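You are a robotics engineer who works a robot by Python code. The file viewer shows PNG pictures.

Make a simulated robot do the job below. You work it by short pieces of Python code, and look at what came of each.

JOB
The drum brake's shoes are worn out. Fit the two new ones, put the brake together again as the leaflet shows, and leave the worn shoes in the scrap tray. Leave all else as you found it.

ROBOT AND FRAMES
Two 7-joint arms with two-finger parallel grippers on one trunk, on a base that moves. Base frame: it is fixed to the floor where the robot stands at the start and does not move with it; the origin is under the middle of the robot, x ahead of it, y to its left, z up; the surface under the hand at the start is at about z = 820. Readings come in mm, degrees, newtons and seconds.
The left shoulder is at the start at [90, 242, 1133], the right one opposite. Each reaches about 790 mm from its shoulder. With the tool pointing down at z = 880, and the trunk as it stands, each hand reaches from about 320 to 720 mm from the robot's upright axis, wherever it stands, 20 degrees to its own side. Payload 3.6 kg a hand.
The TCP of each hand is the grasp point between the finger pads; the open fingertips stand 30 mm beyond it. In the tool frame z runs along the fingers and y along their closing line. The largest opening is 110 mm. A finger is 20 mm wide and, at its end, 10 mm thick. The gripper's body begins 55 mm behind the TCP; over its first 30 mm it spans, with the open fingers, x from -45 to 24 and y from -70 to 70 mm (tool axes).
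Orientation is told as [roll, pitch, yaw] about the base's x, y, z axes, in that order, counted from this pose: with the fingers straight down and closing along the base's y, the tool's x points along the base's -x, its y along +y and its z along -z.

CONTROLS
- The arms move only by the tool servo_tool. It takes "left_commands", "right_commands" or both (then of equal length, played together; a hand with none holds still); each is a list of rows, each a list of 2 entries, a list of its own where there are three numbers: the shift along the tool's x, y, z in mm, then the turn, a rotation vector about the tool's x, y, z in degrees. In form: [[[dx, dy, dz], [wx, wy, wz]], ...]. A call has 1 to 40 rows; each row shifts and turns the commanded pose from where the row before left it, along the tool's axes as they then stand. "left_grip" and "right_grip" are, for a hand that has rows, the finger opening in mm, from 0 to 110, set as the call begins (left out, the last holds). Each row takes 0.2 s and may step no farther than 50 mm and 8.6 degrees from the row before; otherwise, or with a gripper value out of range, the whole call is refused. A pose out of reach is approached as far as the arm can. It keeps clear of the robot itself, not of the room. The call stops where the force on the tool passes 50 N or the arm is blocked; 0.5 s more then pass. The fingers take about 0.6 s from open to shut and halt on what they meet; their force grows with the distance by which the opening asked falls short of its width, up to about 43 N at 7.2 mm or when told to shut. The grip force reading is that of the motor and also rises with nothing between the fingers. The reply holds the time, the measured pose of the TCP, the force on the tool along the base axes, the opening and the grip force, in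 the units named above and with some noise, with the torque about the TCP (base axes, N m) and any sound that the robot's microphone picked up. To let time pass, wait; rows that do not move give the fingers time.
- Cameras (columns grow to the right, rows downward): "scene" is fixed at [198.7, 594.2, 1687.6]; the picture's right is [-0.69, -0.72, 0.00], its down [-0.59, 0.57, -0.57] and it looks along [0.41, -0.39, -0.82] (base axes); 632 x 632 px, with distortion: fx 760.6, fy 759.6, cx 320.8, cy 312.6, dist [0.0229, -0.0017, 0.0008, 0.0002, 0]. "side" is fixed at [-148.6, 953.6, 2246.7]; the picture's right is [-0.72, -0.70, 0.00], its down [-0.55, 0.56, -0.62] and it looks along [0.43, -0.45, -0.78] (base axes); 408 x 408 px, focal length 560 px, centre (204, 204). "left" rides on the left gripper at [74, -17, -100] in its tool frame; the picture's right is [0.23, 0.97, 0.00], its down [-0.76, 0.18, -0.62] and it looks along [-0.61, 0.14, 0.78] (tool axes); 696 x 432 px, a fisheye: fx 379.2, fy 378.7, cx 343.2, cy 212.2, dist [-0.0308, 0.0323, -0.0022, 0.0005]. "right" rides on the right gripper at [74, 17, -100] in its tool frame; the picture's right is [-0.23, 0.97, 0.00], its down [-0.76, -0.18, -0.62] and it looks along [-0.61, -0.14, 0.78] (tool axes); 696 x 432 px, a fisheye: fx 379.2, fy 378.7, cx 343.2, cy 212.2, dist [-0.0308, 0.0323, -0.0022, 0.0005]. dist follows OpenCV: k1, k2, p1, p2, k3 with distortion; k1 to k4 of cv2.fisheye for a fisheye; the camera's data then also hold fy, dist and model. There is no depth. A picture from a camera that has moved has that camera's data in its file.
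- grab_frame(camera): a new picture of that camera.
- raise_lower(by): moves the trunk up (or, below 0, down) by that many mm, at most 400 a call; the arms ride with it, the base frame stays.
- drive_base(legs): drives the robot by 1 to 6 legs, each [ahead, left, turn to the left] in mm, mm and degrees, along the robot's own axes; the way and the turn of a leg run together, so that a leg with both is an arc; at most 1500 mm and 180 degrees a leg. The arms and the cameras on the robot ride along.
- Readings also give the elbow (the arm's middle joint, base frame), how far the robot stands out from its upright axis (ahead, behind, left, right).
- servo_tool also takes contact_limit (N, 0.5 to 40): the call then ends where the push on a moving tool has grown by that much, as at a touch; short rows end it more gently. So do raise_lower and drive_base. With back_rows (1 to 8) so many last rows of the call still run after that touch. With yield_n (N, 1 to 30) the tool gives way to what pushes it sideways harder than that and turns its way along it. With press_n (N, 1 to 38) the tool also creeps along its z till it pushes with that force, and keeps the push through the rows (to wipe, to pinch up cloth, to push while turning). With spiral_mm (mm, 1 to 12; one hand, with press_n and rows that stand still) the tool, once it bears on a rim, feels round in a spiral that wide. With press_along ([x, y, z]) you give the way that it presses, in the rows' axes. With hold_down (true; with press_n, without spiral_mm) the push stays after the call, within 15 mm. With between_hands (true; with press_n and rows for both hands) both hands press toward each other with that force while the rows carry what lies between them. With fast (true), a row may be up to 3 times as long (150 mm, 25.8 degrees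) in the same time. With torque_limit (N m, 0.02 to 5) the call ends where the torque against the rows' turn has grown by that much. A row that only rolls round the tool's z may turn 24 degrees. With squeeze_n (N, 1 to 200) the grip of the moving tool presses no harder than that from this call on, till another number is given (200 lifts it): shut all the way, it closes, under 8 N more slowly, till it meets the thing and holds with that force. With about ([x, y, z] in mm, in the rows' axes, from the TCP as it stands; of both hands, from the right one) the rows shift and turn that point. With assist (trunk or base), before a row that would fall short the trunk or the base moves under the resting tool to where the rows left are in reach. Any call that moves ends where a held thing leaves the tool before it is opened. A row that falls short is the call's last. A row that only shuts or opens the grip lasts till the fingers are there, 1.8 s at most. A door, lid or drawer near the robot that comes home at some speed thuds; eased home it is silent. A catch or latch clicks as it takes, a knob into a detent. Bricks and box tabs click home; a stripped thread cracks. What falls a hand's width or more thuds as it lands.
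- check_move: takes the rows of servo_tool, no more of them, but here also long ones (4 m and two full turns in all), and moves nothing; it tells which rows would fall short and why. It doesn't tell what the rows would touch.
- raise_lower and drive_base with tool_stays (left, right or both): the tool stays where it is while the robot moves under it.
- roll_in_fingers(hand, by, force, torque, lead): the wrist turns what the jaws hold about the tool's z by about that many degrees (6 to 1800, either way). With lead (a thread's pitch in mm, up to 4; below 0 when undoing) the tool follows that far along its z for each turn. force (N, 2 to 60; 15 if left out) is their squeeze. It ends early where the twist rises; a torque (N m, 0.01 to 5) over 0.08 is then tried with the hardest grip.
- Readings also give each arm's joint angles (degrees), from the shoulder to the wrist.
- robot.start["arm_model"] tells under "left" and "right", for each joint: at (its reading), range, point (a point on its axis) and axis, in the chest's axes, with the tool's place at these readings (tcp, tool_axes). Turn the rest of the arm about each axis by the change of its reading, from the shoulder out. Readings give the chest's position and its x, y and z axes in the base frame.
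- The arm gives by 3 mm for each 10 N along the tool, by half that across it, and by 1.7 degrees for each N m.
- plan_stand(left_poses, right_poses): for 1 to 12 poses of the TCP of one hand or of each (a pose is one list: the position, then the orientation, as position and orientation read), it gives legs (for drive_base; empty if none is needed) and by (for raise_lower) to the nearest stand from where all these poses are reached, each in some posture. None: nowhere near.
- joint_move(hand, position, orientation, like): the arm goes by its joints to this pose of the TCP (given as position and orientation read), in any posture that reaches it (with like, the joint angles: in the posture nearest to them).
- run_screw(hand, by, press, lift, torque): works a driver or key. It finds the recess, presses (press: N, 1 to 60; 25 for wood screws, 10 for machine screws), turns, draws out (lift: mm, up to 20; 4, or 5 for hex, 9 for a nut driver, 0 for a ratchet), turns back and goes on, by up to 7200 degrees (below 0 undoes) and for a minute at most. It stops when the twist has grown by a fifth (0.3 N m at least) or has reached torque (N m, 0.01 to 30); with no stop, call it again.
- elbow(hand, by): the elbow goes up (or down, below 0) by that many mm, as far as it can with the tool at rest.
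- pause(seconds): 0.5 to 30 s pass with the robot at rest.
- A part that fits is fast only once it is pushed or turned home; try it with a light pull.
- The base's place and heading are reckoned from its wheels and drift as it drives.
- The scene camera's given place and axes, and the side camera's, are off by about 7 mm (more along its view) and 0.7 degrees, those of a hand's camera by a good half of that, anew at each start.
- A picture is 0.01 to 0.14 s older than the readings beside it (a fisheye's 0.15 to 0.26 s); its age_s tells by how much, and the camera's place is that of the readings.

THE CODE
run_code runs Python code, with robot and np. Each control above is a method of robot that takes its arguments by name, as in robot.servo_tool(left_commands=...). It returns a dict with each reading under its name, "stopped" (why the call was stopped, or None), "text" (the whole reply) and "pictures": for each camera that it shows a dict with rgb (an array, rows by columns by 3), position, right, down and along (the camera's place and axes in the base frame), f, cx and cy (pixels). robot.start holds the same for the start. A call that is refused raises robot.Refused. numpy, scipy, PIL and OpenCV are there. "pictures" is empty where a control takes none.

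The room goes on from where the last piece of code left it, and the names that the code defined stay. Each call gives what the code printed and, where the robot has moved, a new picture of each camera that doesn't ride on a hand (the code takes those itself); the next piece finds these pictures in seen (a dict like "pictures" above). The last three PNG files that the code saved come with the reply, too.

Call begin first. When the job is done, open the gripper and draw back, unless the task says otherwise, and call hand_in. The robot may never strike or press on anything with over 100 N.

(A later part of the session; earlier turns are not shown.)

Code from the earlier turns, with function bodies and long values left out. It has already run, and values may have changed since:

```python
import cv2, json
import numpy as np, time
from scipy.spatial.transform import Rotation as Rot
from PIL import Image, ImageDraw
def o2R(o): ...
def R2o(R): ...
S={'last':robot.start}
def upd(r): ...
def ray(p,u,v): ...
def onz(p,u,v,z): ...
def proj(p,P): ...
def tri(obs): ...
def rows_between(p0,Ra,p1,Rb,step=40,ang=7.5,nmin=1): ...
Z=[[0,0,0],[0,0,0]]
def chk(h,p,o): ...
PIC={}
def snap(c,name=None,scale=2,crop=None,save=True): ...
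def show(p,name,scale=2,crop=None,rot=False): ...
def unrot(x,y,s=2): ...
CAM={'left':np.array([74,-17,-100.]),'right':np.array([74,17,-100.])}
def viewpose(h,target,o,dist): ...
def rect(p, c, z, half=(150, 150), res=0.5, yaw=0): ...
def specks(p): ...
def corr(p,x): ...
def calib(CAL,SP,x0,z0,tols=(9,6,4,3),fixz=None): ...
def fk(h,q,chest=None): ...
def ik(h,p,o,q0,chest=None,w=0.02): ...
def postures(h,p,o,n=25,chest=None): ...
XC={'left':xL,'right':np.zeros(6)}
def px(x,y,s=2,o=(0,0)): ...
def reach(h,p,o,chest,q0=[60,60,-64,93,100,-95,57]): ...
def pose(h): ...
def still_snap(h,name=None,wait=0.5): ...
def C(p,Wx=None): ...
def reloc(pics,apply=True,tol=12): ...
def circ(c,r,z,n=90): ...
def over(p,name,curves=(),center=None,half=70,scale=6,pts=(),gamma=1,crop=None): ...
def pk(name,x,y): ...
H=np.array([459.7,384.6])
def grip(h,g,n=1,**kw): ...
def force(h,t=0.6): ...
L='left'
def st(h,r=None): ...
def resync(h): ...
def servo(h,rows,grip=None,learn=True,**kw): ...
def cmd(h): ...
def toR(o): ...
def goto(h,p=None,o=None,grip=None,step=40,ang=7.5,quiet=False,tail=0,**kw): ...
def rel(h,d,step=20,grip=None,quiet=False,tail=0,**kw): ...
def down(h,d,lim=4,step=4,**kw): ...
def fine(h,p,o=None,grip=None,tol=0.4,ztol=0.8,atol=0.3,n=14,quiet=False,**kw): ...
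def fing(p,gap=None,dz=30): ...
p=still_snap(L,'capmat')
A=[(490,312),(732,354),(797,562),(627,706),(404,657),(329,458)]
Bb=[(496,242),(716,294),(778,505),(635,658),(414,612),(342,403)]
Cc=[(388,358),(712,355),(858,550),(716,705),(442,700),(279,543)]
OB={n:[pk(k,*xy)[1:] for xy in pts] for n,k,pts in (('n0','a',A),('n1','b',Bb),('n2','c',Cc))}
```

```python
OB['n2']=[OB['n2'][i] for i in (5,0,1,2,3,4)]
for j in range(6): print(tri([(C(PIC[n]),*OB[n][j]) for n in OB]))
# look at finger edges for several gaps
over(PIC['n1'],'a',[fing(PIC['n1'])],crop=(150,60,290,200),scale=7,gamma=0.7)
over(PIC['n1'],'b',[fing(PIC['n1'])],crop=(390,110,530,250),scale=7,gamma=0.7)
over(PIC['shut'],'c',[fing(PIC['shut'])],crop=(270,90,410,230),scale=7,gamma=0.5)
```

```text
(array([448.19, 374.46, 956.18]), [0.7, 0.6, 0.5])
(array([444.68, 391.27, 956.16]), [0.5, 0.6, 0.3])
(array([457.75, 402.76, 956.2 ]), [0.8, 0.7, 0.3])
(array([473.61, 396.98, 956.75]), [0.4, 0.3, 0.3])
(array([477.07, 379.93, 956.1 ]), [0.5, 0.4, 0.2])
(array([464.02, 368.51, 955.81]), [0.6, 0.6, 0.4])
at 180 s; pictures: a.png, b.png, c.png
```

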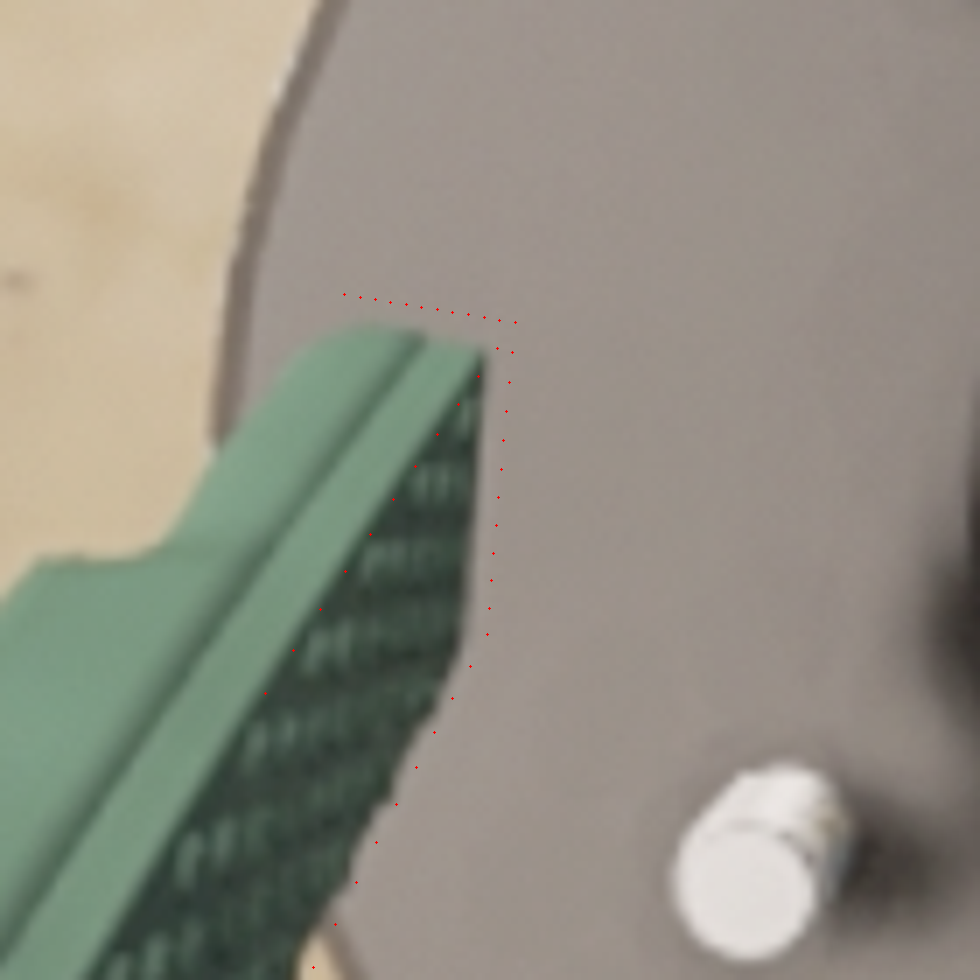

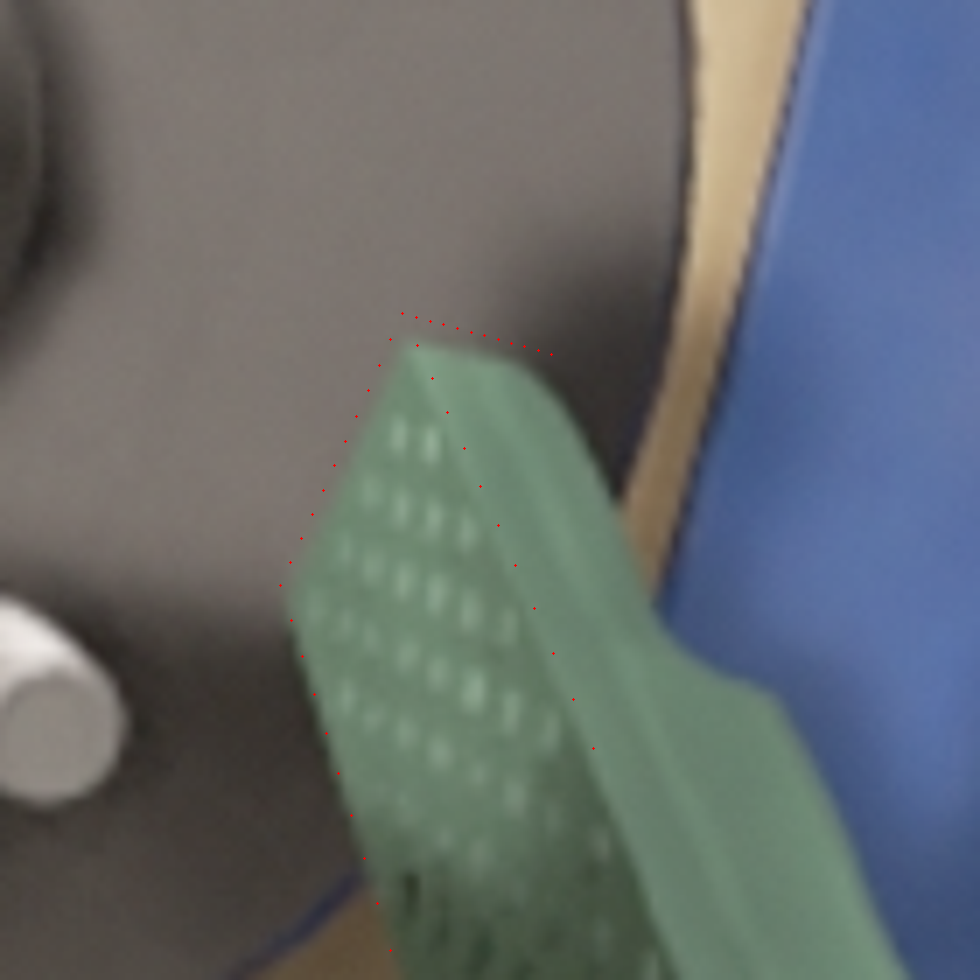

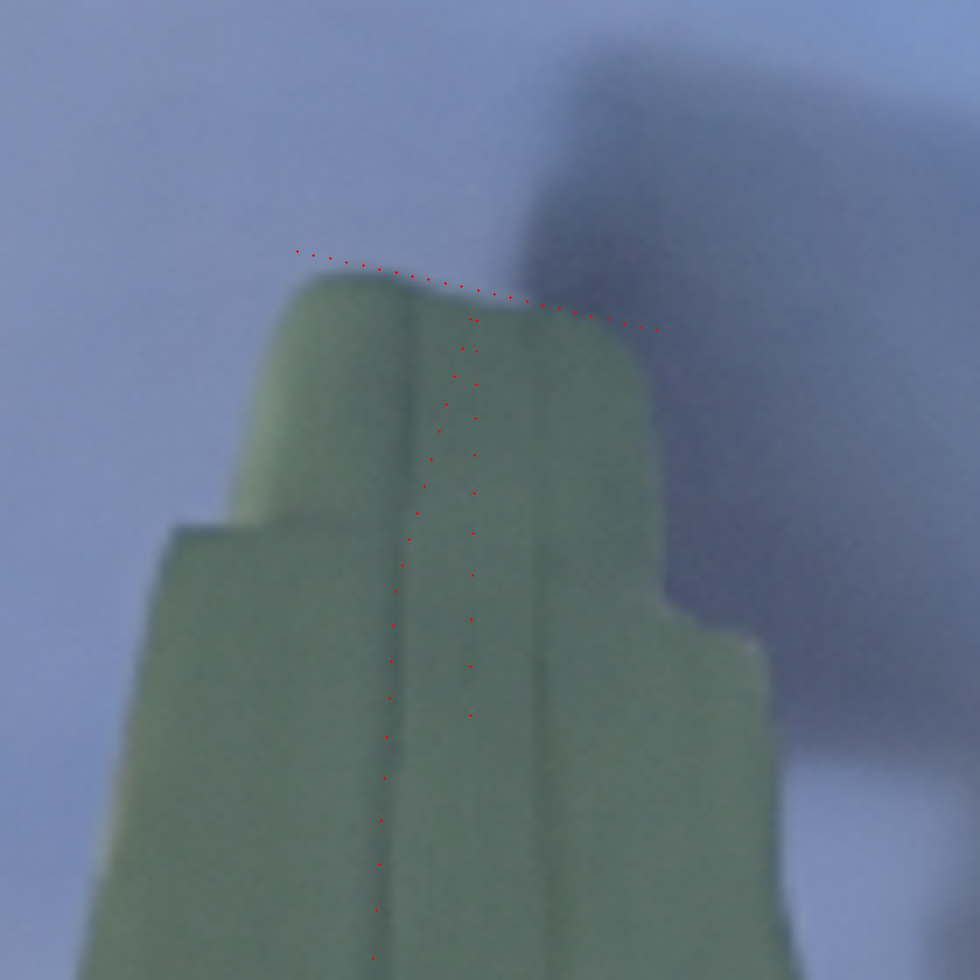

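```python
def yaw_to(h,y,z=None):
    # turn about the vertical in steps under 90 degrees
    p,R=cmd(h); y0=S.get('yaw'+h,R2o(R)[2])
goto(L,[*H,1030],[0,0,-70],quiet=True)
NV=[([H[0],H[1],1005],[0,0,-130]),([H[0]-5,H[1]-10,1010],[0,20,-100]),([H[0],H[1],1045],[0,0,-40]),([H[0]-10,H[1],1005],[0,-20,10]),([H[0],H[1],1005],[0,0,70]),([H[0],H[1]+15,1010],[0,15,95]),([H[0],H[1]+45,1005],[10,0,0]),([H[0],H[1]-45,1005],[-10,0,0])]
for i,(tp,o) in enumerate(NV):
    r=goto(L,tp,o); print(r['left_joint angles']); still_snap(L,f'n{i+3}',0.8)
NC=np.array([460.9,385.65])
def hexpts(c,z,a0,r=17.4): 
    a=np.radians(a0+60*np.arange(6)); return np.c_[c[0]+r*np.cos(a),c[1]+r*np.sin(a),np.full(6,z)]
ims=[over(PIC[f'n{i}'],None,pts=hexpts(NC,956.2,40.5),center=[*NC,950],half=50,scale=4,gamma=0.6) for i in range(3,11)]
def tile(ims,name,nc=3):
    w=max(i.width for i in ims); h=max(i.height for i in ims); nr=-(-len(ims)//nc)
    T=Image.new('RGB',(w*nc,h*nr))
    for k,i in enumerate(ims): T.paste(i,(w*(k%nc),h*(k//nc)))
    T.save(name+'.png')
tile(ims,'a')
```

```text
l t183 pos [ 462.3  384.2 1005.2] ori [  -0.3   -0.3 -130.1] F [-0.4  0.3  0.4] T [-0.01, 0.01, 0.01] gap 90.1 gf 0.0  
[74.0, 47.3, -59.5, 103.5, 127.3, -134.3, -29.5]
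l t186 pos [ 453.8  376.4 1009.7] ori [  0.   20.1 -99.8] F [-0.3  0.1  0. ] T [-0.01, 0.0, 0.0] gap 90.1 gf 0.0  
[91.2, 42.4, -84.5, 107.2, 127.8, -140.0, 16.7]
l t188 pos [ 460.7  383.9 1045.4] ori [  0.1   0.4 -40. ] F [-0.  -0.8 -0.6] T [-0.01, 0.03, 0.01] gap 90.1 gf 0.0  
[96.2, 50.7, -82.3, 103.3, 131.5, -119.7, 53.6]
l t191 pos [ 449.8  384.3 1005.3] ori [ -0.2 -20.3  10.1] F [ 0.4 -0.2  0.3] T [-0.01, -0.02, 0.01] gap 90.1 gf 0.0  
[89.3, 58.1, -84.1, 122.3, 98.8, -103.6, 107.3]
l t194 pos [ 460.8  385.  1005.9] ori [ 0.1  0.  69.8] F [ 0.4  0.2 -0.2] T [-0.01, 0.0, -0.01] gap 90.1 gf 0.0  
[98.2, 51.5, -92.0, 103.8, 124.3, -107.4, 156.9]
l t196 pos [ 461.   398.7 1012. ] ori [ 0.2 14.8 94.9] F [ 0.2 -0.4  0. ] T [-0.03, -0.01, 0.01] gap 90.1 gf 0.1  
[95.7, 59.7, -88.8, 102.9, 127.5, -94.4, 165.9]
l t200 pos [ 459.3  430.1 1003.9] ori [10.   0.2  0. ] F [0.4 0.3 0.6] T [-0.04, -0.02, -0.03] gap 90.1 gf 0.1  
[92.2, 53.1, -85.0, 103.8, 123.8, -123.3, 93.3]
l t202 pos [ 458.9  340.9 1006.4] ori [-9.9  0.4  0. ] F [-1.   0.2 -0.3] T [0.0, -0.03, -0.01] gap 90.1 gf 0.1  
[84.9, 48.8, -75.1, 103.7, 124.1, -108.4, 89.1]
at 203 s; pictures: scene, side, a.png
```

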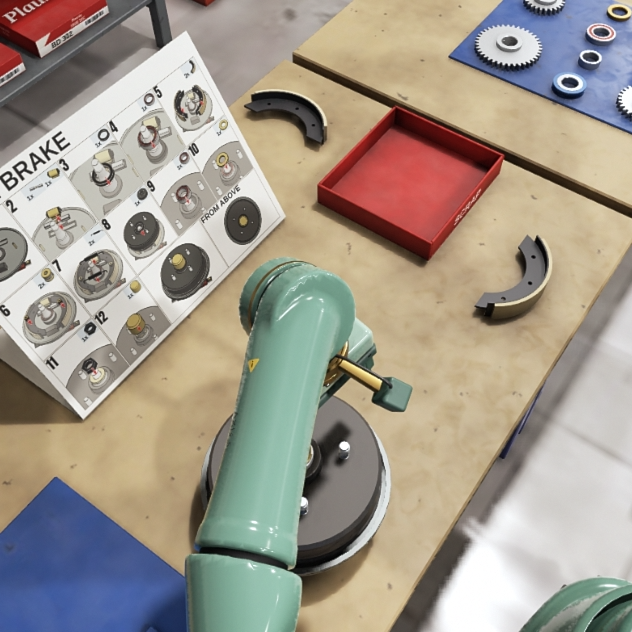

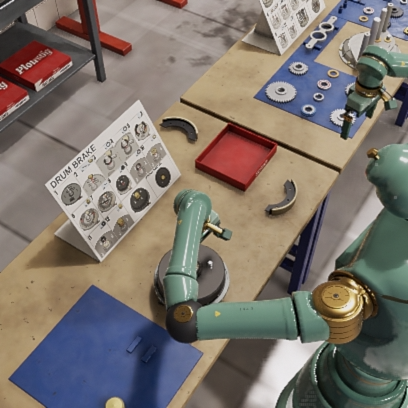

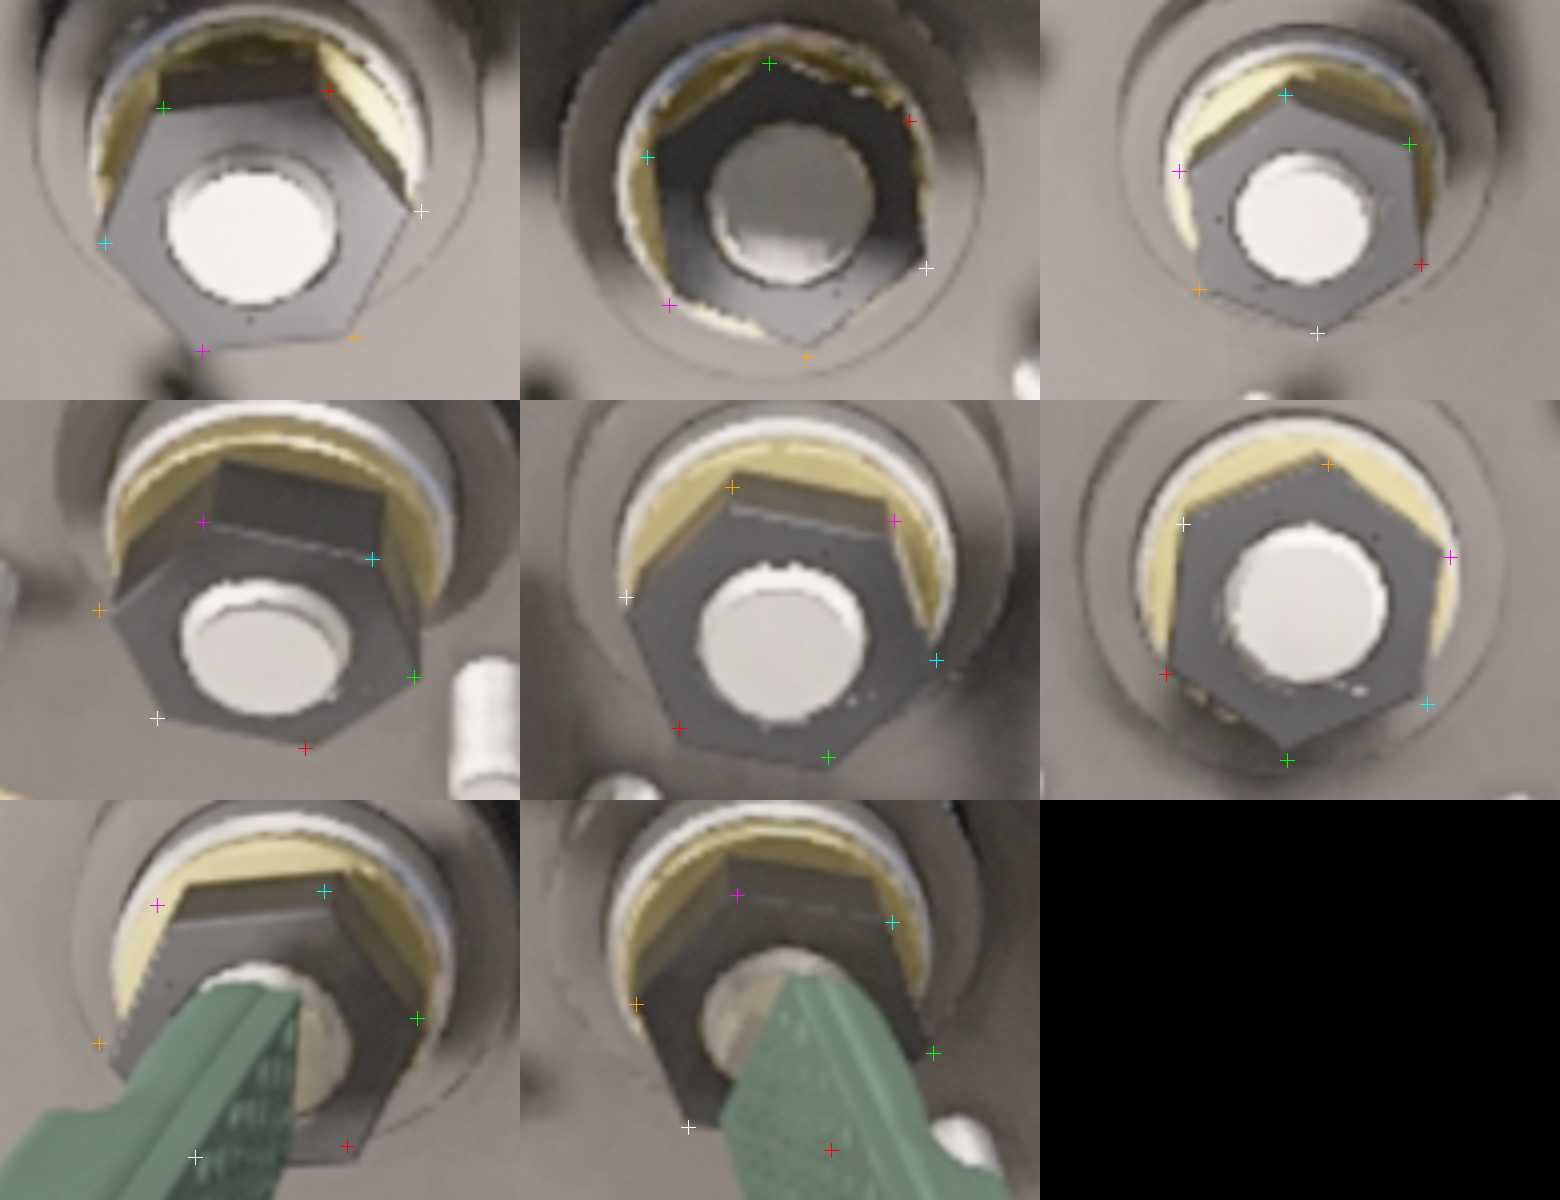

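```python
for i in range(11):
    p=PIC[f'n{i}']; Rw,tw=p['W']; c=Rw@p['position']+tw
    print(i,(p['R'].T@(c-p['tcp'])).round(2),(p['R'].T@Rw@p['along']*1000).round(0),p['age_s'])
def shift_between(p,q,c,z,half=22,res=0.2):
    a=rect(C(p),c,z,(half,half),res).mean(2).astype(np.float32); b=rect(C(q),c,z,(half,half),res).mean(2).astype(np.float32)
    M=np.eye(2,3,dtype=np.float32)
    cc,M=cv2.findTransformECC(a,b,M,cv2.MOTION_TRANSLATION,(3,200,1e-6),None,5)
    return np.array([-M[1,2],-M[0,2]])*res,cc
goto(L,[*H,1005],[0,10,11]); ref=still_snap(L)
for k,d in enumerate([(0,0,1),(0,0,-1),(0,0,1),(0,0,-1),(30,0,0),(-30,0,0),(0,30,0),(0,-30,0),(0,0,40)]):
    if np.linalg.norm(d)>5: goto(L,np.array([*H,1005])+d,quiet=True); goto(L,[*H,1005],quiet=True)
    else: goto(L,np.array([*H,1005])+d,quiet=True)
    q=still_snap(L); print(d,(q['tcp']-ref['tcp']).round(1),shift_between(ref,q,NC,956))
for y in (60,-60):
    goto(L,None,[0,10,11+y],quiet=True); goto(L,None,[0,10,11],quiet=True); q=still_snap(L); print(y,(q['tcp']-ref['tcp']).round(1),shift_between(ref,q,NC,956))
```

```text
0 [  74.55  -15.84 -100.7 ] [-606.  143.  783.] 0.198
1 [  72.74  -16.72 -101.66] [-607.  139.  783.] 0.206
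2 [ 73.46 -15.93 -99.92] [-606.  142.  783.] 0.19
3 [  73.37  -20.31 -101.65] [-606.  144.  782.] 0.198
4 [  73.79  -16.91 -100.84] [-605.  141.  784.] 0.192
5 [  74.21  -16.68 -101.81] [-606.  142.  782.] 0.205
6 [  74.91  -15.61 -100.74] [-607.  140.  782.] 0.201
7 [  72.34  -16.26 -101.53] [-606.  144.  782.] 0.181
8 [  72.6   -16.8  -100.06] [-605.  141.  783.] 0.189
9 [  73.22  -15.28 -102.35] [-608.  140.  782.] 0.207
10 [ 73.91 -17.68 -99.43] [-608.  140.  781.] 0.181
l t204 pos [ 459.6  383.5 1008. ] ori [ 0.  10.3 10.9] F [-0.1  0.4 -0.2] T [0.0, -0.02, 0.02] gap 90.1 gf 0.1  
(0, 0, 1) [-0.8 -1.  -0.8] (array([-0.38, -0.78], dtype=float32), 0.9874925882338886)
(0, 0, -1) [-0.4  0.5 -3.8] (array([ 0.23, -1.77], dtype=float32), 0.9882094085767325)
(0, 0, 1) [ 0.   0.6 -2.8] (array([-0.35, -1.53], dtype=float32), 0.9896646617130097)
(0, 0, -1) [-0.3  2.3 -3.6] (array([-0.31, -2.22], dtype=float32), 0.9879593251922144)
(30, 0, 0) [ 0.   0.8 -2.7] (array([-0.58, -2.21], dtype=float32), 0.9864025674918605)
(-30, 0, 0) [ 1.4  2.4 -0.1] (array([-0.37, -1.42], dtype=float32), 0.9847582162675204)
(0, 30, 0) [ 0.   4.  -3.4] (array([-1.79, -0.68], dtype=float32), 0.9806609566605821)
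(0, -30, 0) [-0.3 -0.4 -3.3] (array([-0.67, -2.47], dtype=float32), 0.9809700549550335)
(0, 0, 40) [-4.1  1.1 -2.7] (array([-0.26, -1.99], dtype=float32), 0.9447271800809451)
60 [ 0.6  1.6 -2.8] (array([ 0.31, -1.5 ], dtype=float32), 0.9913459946772238)
-60 [ 1.3  0.6 -2.1] (array([-0.25, -2.12], dtype=float32), 0.9904308636157925)
at 228 s; pictures: scene, side
```

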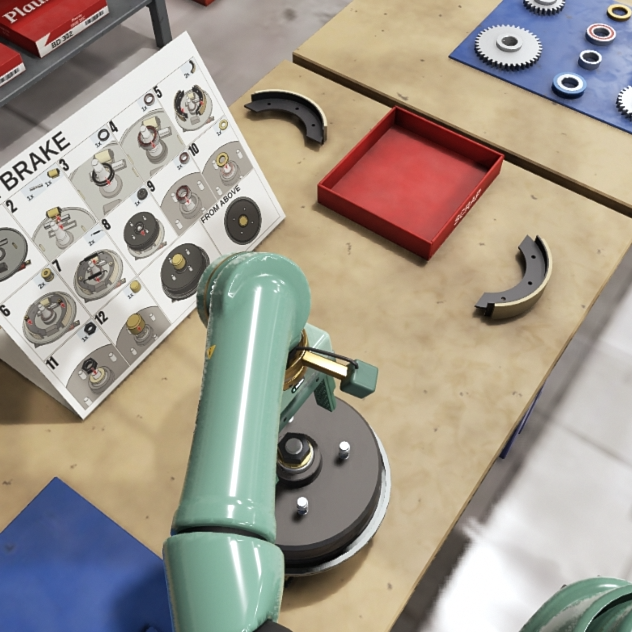

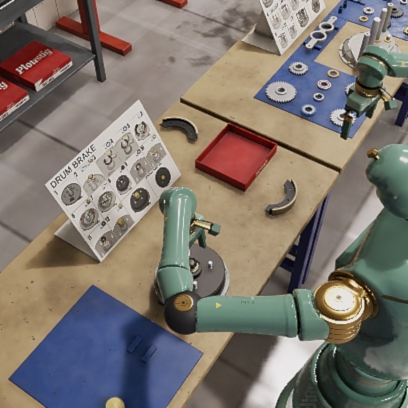

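```python
def rawshift(p,q,crop=(270,60,400,170)):
    a=p['rgb'][crop[1]:crop[3],crop[0]:crop[2]].mean(2).astype(np.float32); b=q['rgb'][crop[1]:crop[3],crop[0]:crop[2]].mean(2).astype(np.float32)
    M=np.eye(2,3,dtype=np.float32); cc,M=cv2.findTransformECC(a,b,M,cv2.MOTION_TRANSLATION,(3,200,1e-6),None,3)
    return M[:,2]*0.42,round(cc,3)
ref=still_snap(L); p0,R_0=cmd(L)
for k,d in enumerate([(0,0,1),(0,0,-1),(1,0,0),(30,0,0),(-30,0,0),(0,30,0),(0,-30,0),(0,0,40),(100,-100,60)]):
    goto(L,p0+d,quiet=True,learn=False); goto(L,p0,quiet=True,learn=False)
    q=still_snap(L); print(d,'read',(q['tcp']-ref['tcp']).round(1),'cam',(q['position']-ref['position']).round(1),'true(mm right,down)',rawshift(ref,q))
for y in (60,-60):
    goto(L,None,[0,10,11+y],quiet=True,learn=False); goto(L,None,R_0,quiet=True,learn=False); q=still_snap(L); print(y,(q['tcp']-ref['tcp']).round(1),rawshift(ref,q))
for d in [(0,0.5,0),(0,1,0),(0.5,0,0),(1,0,0)]:
    goto(L,p0+d,quiet=True,learn=False); q=still_snap(L); print('step',d,rawshift(ref,q))
```

```text
(0, 0, 1) read [-0.3  1.1  0. ] cam [ 0.5 -0.1  0.6] true(mm right,down) (array([ 0.24, -0.5 ], dtype=float32), 0.99)
(0, 0, -1) read [-1.7  2.1  0.4] cam [ 1.1  2.3 -0.8] true(mm right,down) (array([-0.81, -1.02], dtype=float32), 0.984)
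(1, 0, 0) read [-0.6  2.2  1.3] cam [ 1.   2.4 -1. ] true(mm right,down) (array([-0.9 , -0.87], dtype=float32), 0.991)
(30, 0, 0) read [1.7 1.6 0.6] cam [ 2.2  0.2 -0.3] true(mm right,down) (array([ 0.19, -1.26], dtype=float32), 0.988)
(-30, 0, 0) read [-0.3 -1.  -1.2] cam [ 0.9 -1.2 -1.2] true(mm right,down) (array([2.27, 0.58], dtype=float32), 0.981)
(0, 30, 0) read [-2.4  0.3 -0.8] cam [-0.9  0.5 -1.8] true(mm right,down) (array([-1.07,  1.02], dtype=float32), 0.983)
(0, -30, 0) read [ 0.2  0.9 -0.5] cam [ 0.8  0.8 -2.4] true(mm right,down) (array([-0.05, -0.16], dtype=float32), 0.991)
(0, 0, 40) read [-0.3  4.4 -1.7] cam [ 0.   3.6 -1.6] true(mm right,down) (array([-2.53, -1.45], dtype=float32), 0.979)
(100, -100, 60) read [-2.6  4.9 -1.4] cam [-1.2  4.1 -1.1] true(mm right,down) (array([-4.03, -0.31], dtype=float32), 0.978)
60 [-2.9  2.7 -0.8] (array([-1.63,  0.39], dtype=float32), 0.987)
-60 [-1.8  0.7  0.1] (array([-0.94,  0.37], dtype=float32), 0.988)
step (0, 0.5, 0) (array([-1.12, -0.83], dtype=float32), 0.993)
step (0, 1, 0) (array([-1.53, -0.82], dtype=float32), 0.992)
step (0.5, 0, 0) (array([-0.46, -0.54], dtype=float32), 0.989)
step (1, 0, 0) (array([-0.2 , -1.02], dtype=float32), 0.978)
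at 258 s; pictures: scene, side
```

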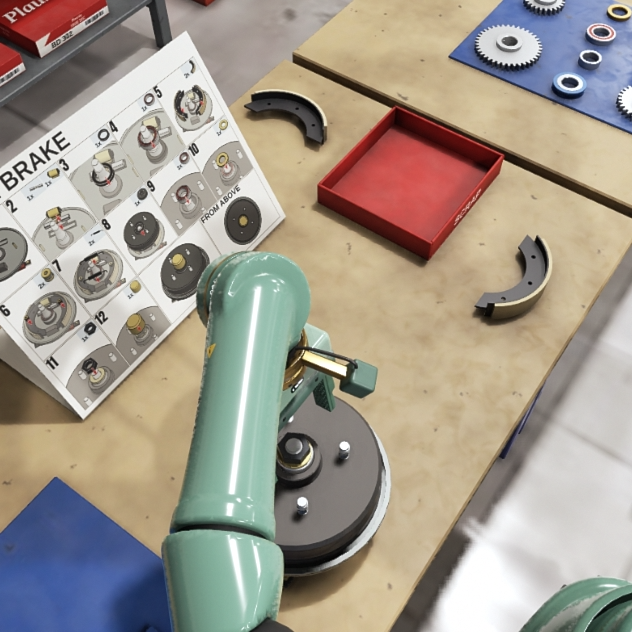

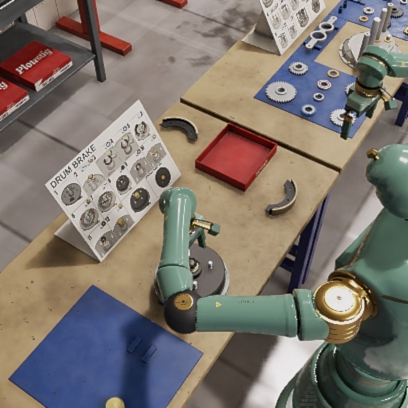

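```python
# camera pose: mean of given pose and the pose that follows from the TCP reading
CT={}
def learn_ct(h,pics):
    CT[h]=(np.mean([p['R'].T@(p['W'][0]@p['position']+p['W'][1]-p['tcp']) for p in pics],0),Rot.from_matrix([p['R'].T@p['W'][0]@np.stack([p['right'],p['down'],p['along']],1) for p in pics]).mean().as_matrix())
learn_ct(L,[PIC[f'n{i}'] for i in range(11)]); print(CT[L][0],CT[L][1].T.round(4).tolist())
CT[L]=(CAM[L],CT[L][1])
def C(p,Wx=None):
    Rw,tw=Wx or p.get('W',(np.eye(3),np.zeros(3))); h=p['hand']
    q=dict(p)
    if 'W' in p:
        R0w,t0w=p['W']; tcp=R0w.T@(p['tcp']-t0w); Rt=R0w.T@p['R']
        q['position']=(np.array(p['position'])+tcp+Rt@CAM[h])/2
    q=corr(q,XC[h]); q['position']=Rw@q['position']+tw
    for k in ('right','down','along'): q[k]=Rw@q[k]
    return q
def tcp_of(p):
    Rw,tw=p['W']; return (p['tcp']+Rw@p['position']+tw-p['R']@CAM[p['hand']])/2
H=np.array([460.8,385.3])
cv_=[hexpts(H,956.2,40.5),hexpts(H,944.2,40.5),circ(H,18,944.2),circ(H,18,941.2),circ(H,20,940.5),circ(H,20,932.4),circ(H,9.5,956.2)]
ims=[over(PIC[f'n{i}'],None,cv_,center=[*NC,945],half=60,scale=5,gamma=0.6) for i in (3,6,7,9)]
tile(ims,'a',2)
goto(L,[*H,1005],[0,0,-19.5],grip=48)
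goto(L,[*H,976],step=8,contact_limit=5)
force(L); grip(L,0,n=5); force(L)
p=still_snap(L,'nut0'); show(p,'b',4,crop=(220,60,460,240))
```

```text
[  73.55  -16.73 -100.97] [[0.2278, 0.9737, 0.0005], [-0.7618, 0.1785, -0.6227], [-0.6065, 0.1414, 0.7824]]
l t260 pos [ 461.8  386.7 1004.9] ori [  0.1   0.1 -19.6] F [ 0.7 -0.5 -0.6] T [0.0, 0.02, -0.04] gap 47.8 gf 0.0  
l t261 pos [460.1 385.1 977.5] ori [  0.1   0.2 -19.3] F [ 0.3 -0.1  0.5] T [0.03, 0.03, -0.01] gap 47.8 gf 0.0  
l t262 pos [460.1 385.1 977.6] ori [  0.1   0.2 -19.4] Fm [ 0.  -0.3 -0.3] T [0.02, -0.02, 0.0] gap 47.8 gf 0.1  
l t263 pos [459.9 385.4 977.3] ori [  0.    0.2 -19.3] Fm [-1.6 -0.6  0.1] T [0.0, 0.05, 0.04] gap 33.5 gf 42.9  
l t264 pos [459.9 385.4 977.3] ori [  0.    0.2 -19.3] Fm [-2.3 -0.5 -0.2] T [-0.03, 0.01, 0.03] gap 33.5 gf 42.9
at 265 s; pictures: scene, side, a.png, b.png
```

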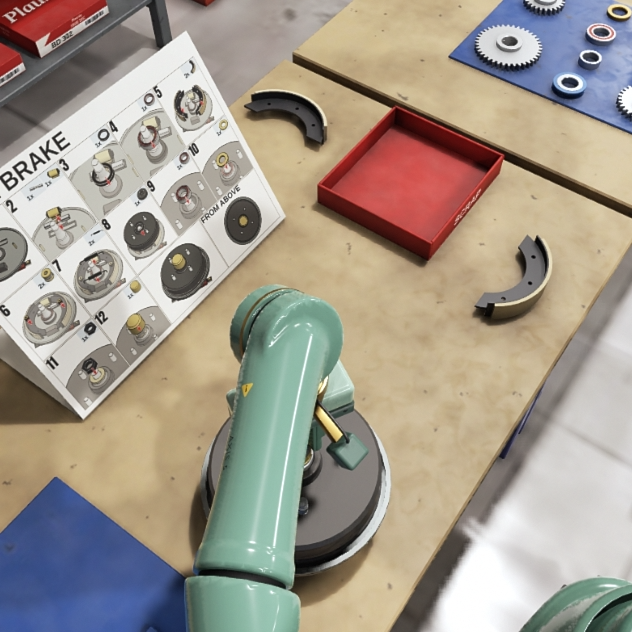

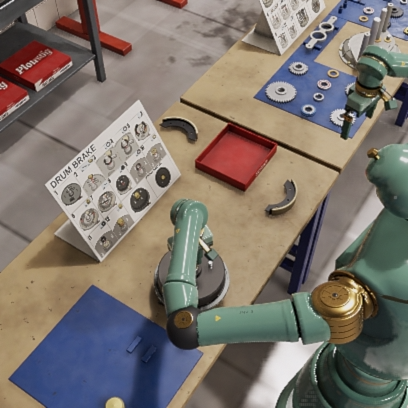

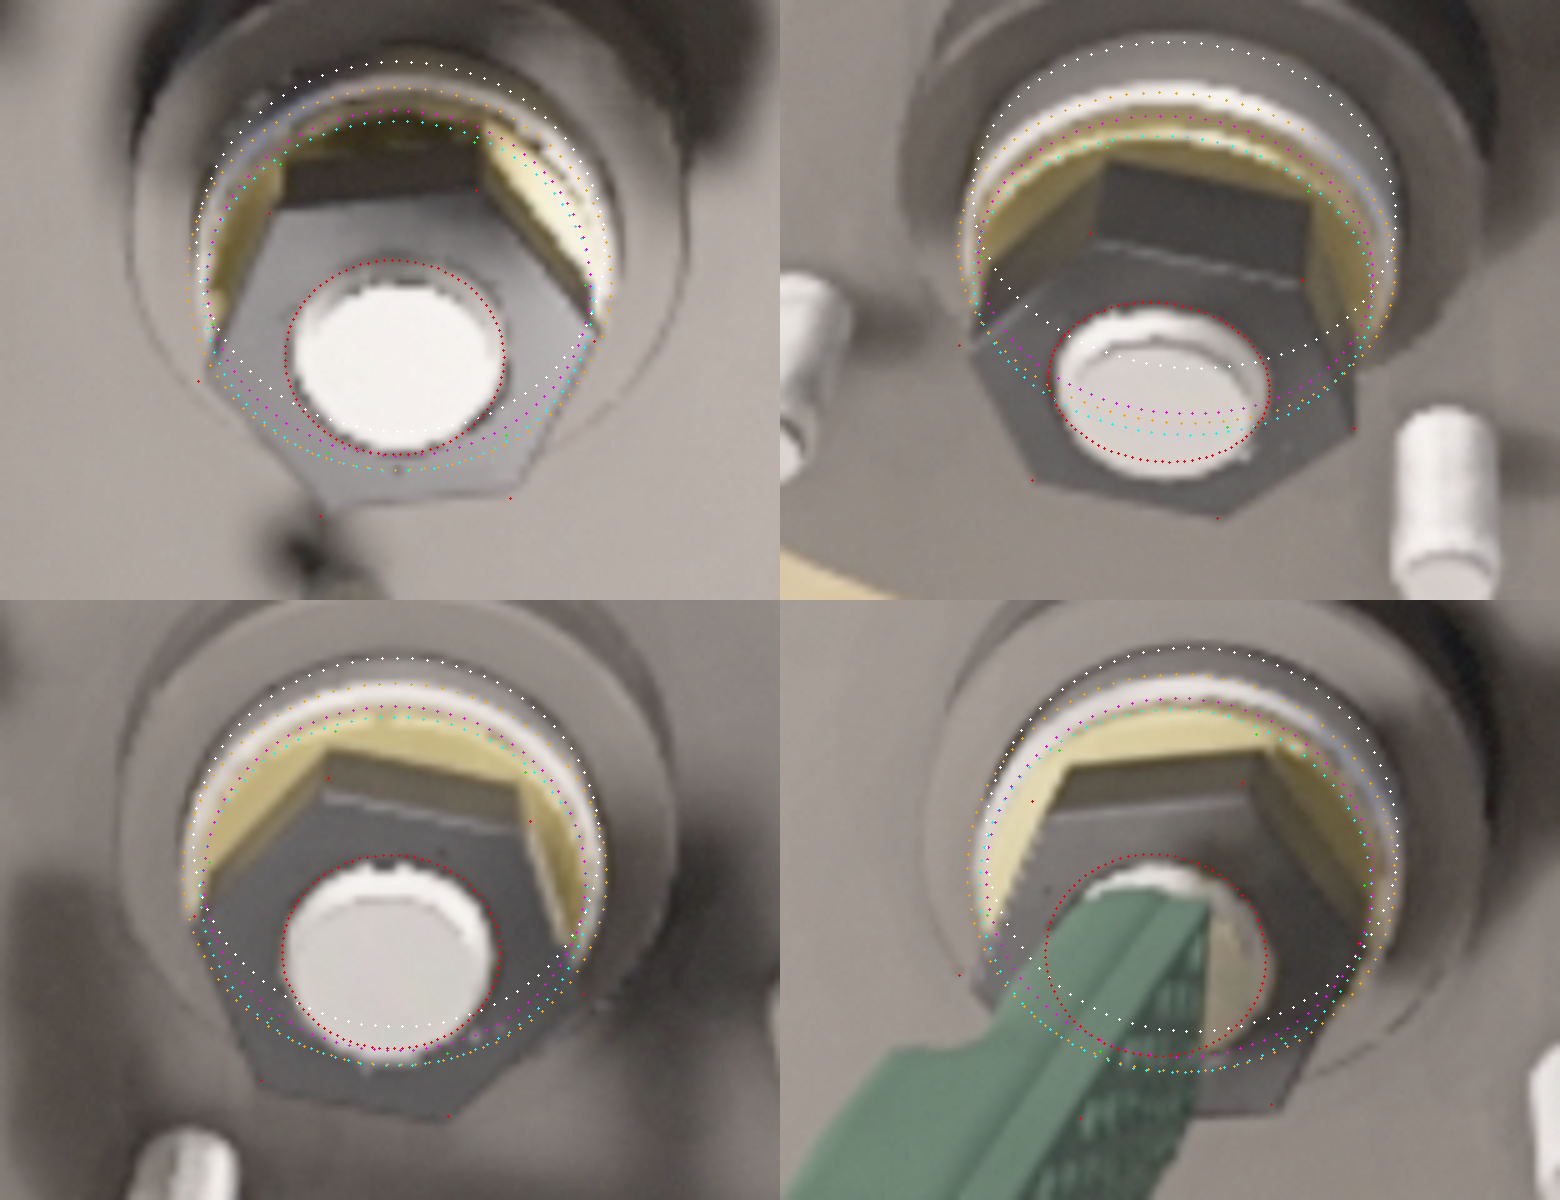

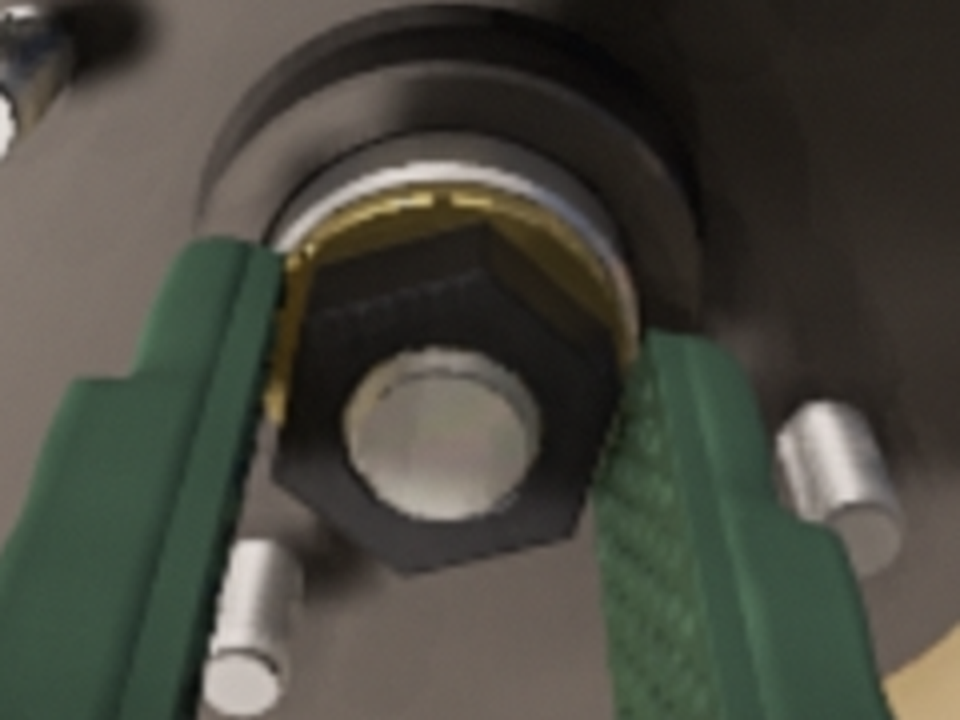

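```python
grip(L,46,n=3); rel(L,[0,0,4]); grip(L,0,n=5); force(L)
p=still_snap(L,'nut1'); over(p,'a',[fing(p),hexpts(H,956.2,40.5)],crop=(240,60,440,220),scale=5,gamma=0.6)
```

```text
l t266 pos [460.4 385.3 977.8] ori [  0.    0.3 -19.3] Fm [-0.6  0.1 -0.4] T [0.0, 0.01, 0.01] gap 46.6 gf 0.1  
l t266 pos [461.6 385.4 980.5] ori [  0.    0.3 -19.4] F [ 0.1 -0.5  0.2] T [-0.02, -0.02, 0.0] gap 46.6 gf 0.0  
l t267 pos [461.4 385.2 980.4] ori [  0.    0.3 -19.4] Fm [ 0.8 -1.7 -0. ] T [-0.03, -0.04, 0.07] gap 33.5 gf 43.1  
l t268 pos [461.4 385.2 980.4] ori [  0.    0.3 -19.4] Fm [ 1.  -2.5 -0.2] T [0.0, -0.03, 0.01] gap 33.5 gf 42.6
at 269 s; pictures: scene, side, a.png
```

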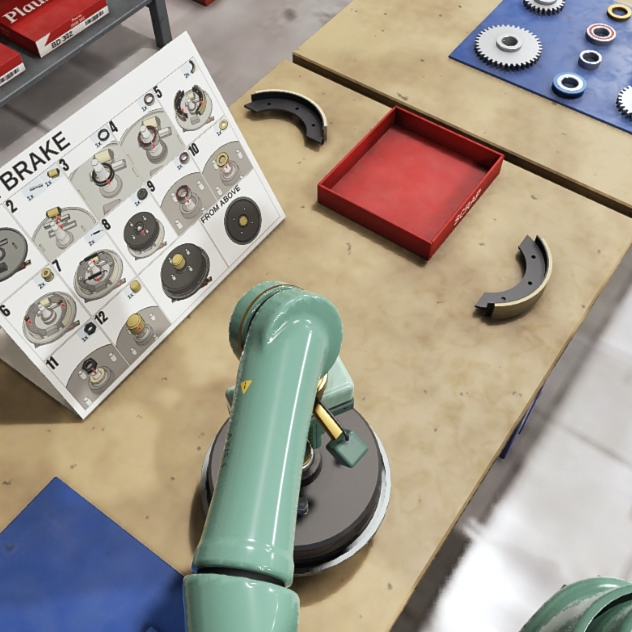

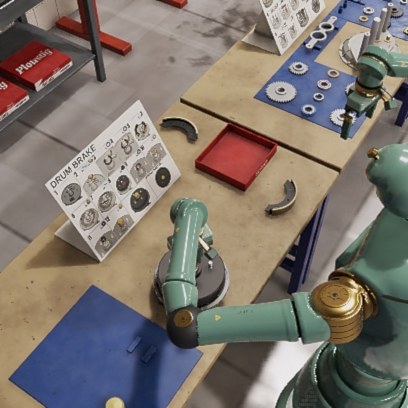

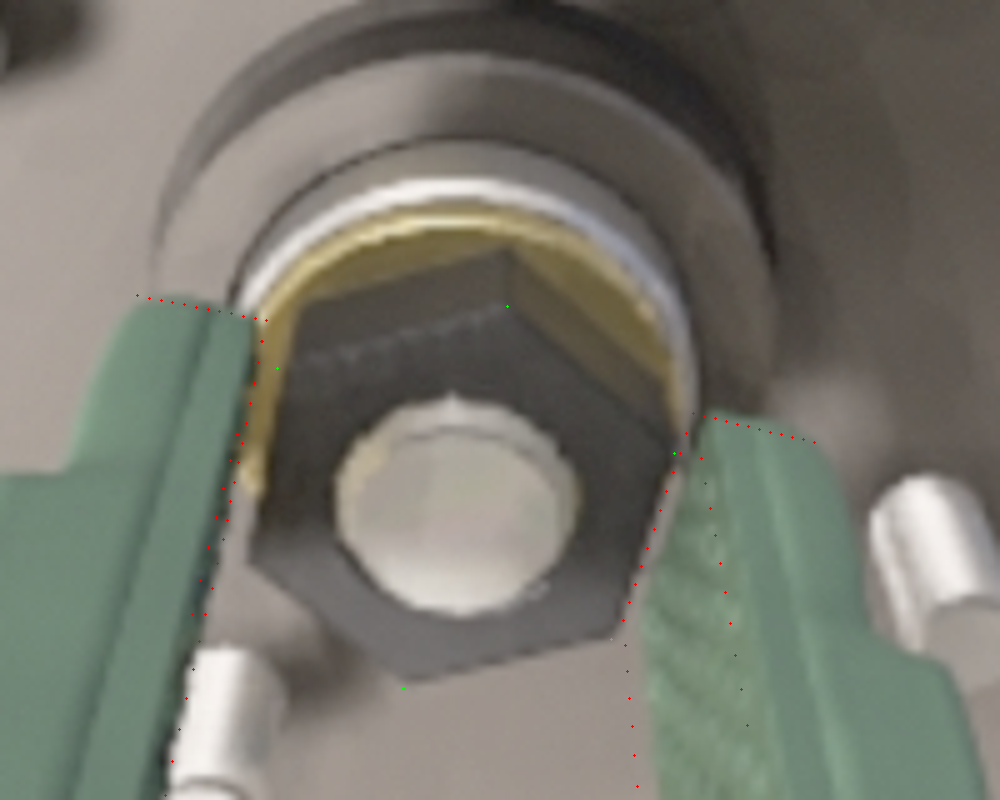

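```python
def turn(h,deg,dz=0,step=10,tail=0,quiet=False,**kw):
    # deg>0: counter-clockwise seen from above (tool pointing down); dz up
    n=int(np.ceil(abs(deg)/step)); R=cmd(h)[1]; ax=R.T@[0,0,1.]
    if abs(ax[2])>0.9999: ax=np.array([0,0,-1.])
    r=servo(h,[[(ax*dz/n).tolist(),(ax*deg/n).tolist()]]*n+[Z]*tail,learn=False,**kw)
    if not quiet or r['stopped']: st(h)
    return r
grip(L,46,n=3); goto(L,[*H,977.5],[0,0,-19.5]); grip(L,0,n=5)
for i in range(8): turn(L,4,0.02,step=4,tail=2)
p=still_snap(L,'nut2'); over(p,'a',[],crop=(240,60,440,220),scale=5,gamma=0.6)
```

```text
l t270 pos [460.2 385.9 982.4] ori [  0.    0.3 -19.3] Fm [ 0.1 -0.5 -0.5] T [0.02, -0.02, 0.0] gap 46.2 gf 0.0  
l t270 pos [460.6 386.  978.3] ori [ -0.1   0.3 -19.3] F [-0.3 -1.   0.2] T [-0.02, 0.01, 0.02] gap 46.2 gf 0.1  
l t271 pos [460.4 385.6 979.5] ori [ -0.1   0.3 -19.3] Fm [ 0.  -0.   0.7] T [-0.02, -0.02, 0.03] gap 33.1 gf 43.0  
l t272 pos [460.4 385.6 979.5] ori [ -0.3   0.3 -16.3] Fm [-0.8  0.8  2. ] T [-0.03, 0.01, -0.32] gap 33.1 gf 43.1  
l t273 pos [460.3 385.5 979.5] ori [  0.    0.1 -11.9] Fm [ 1.5 -1.6  3.7] T [-0.08, -0.02, -0.29] gap 33.1 gf 42.5  
l t274 pos [460.2 385.4 979.6] ori [-0.2  0.  -8. ] Fm [-1.1 -0.2  3.4] T [0.02, 0.03, -0.27] gap 33.1 gf 42.6  
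l t274 pos [460.2 385.4 979.6] ori [-0.2  0.  -4. ] Fm [-2.2 -0.1  3.2] T [0.04, 0.07, -0.18] gap 33.1 gf 43.1  
l t275 pos [460.2 385.3 979.6] ori [-0.1 -0.1  0.1] Fm [ 0.8 -1.7  3.6] T [0.0, 0.05, -0.13] gap 33.1 gf 43.0  
l t276 pos [460.2 385.2 979.6] ori [-0.2  0.   4.3] Fm [ 1.2 -2.   1.4] T [0.0, -0.01, -0.09] gap 33.1 gf 43.5  
l t276 pos [460.2 385.1 979.6] ori [-0.1 -0.1  8.7] Fm [ 0.7 -1.8  3.5] T [0.01, 0.05, -0.03] gap 33.1 gf 43.2  
l t277 pos [460.2 385.1 979.6] ori [-0.1 -0.1 12.6] Fm [ 1.2 -2.4  1.6] T [0.04, -0.01, -0.02] gap 33.1 gf 42.8
at 278 s; pictures: scene, side, a.png
```

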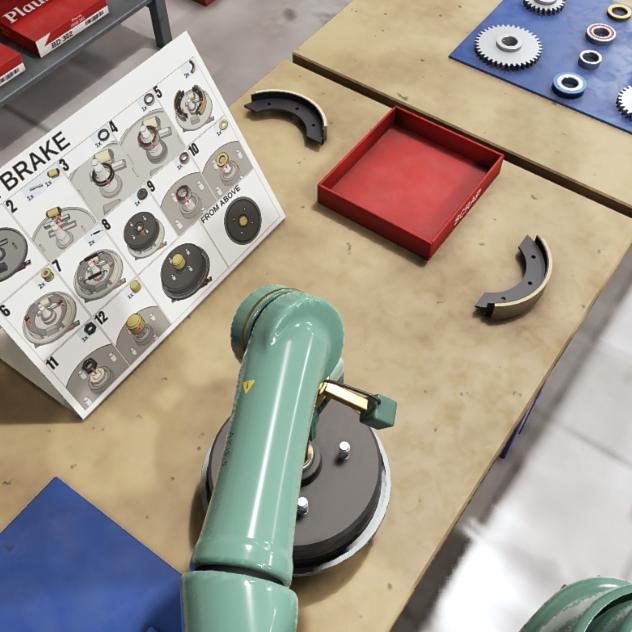

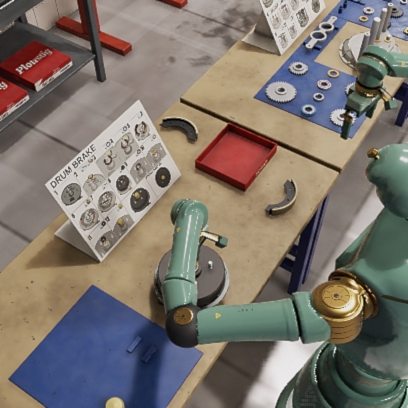

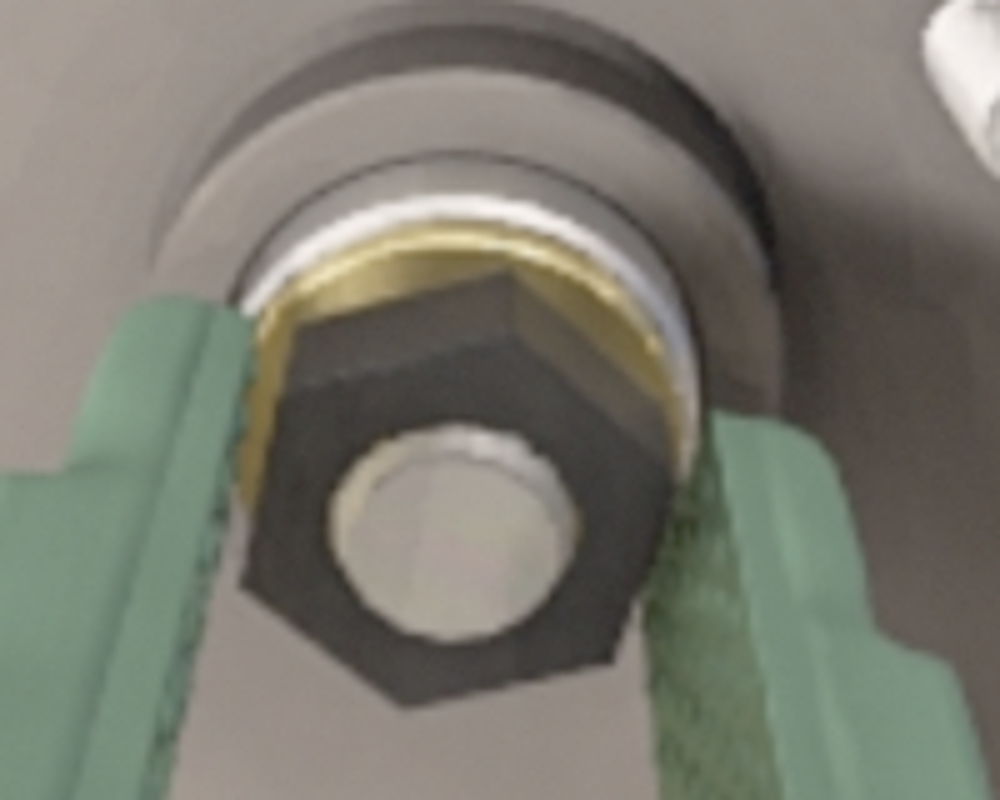

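```python
NUT={'deg':32}
def pulltest(d=2.0):
    z0=pose(L)[0][2]; F0=np.array(S['last'].get('left_mean force',S['last']['left_ft_force']))[2]
    r=rel(L,[0,0,d],step=1,tail=3,learn=False); F=r['left_mean force'][2]
    return F
turn(L,58,0.25,step=12,tail=2); NUT['deg']+=58
F=pulltest(3); print('pull',F)
rel(L,[0,0,-3],tail=2,learn=False)
```

```text
l t279 pos [460.4 383.4 978.3] ori [-0.1  0.  70.4] Fm [ 3.4 -3.2  1.4] T [-0.01, -0.04, -0.02] gap 33.1 gf 43.2  
l t280 pos [460.5 383.4 978.3] ori [ 0.   0.1 70.5] Fm [ 1.5 -2.6 -5.4] T [-0.01, -0.1, -0.04] gap 33.1 gf 43.1  
pull -5.37
l t281 pos [460.5 383.4 978.3] ori [-0.1  0.  70.5] Fm [ 1.2 -2.3  1.2] T [-0.03, -0.01, 0.02] gap 33.1 gf 43.1
at 281 s; pictures: scene, side
```

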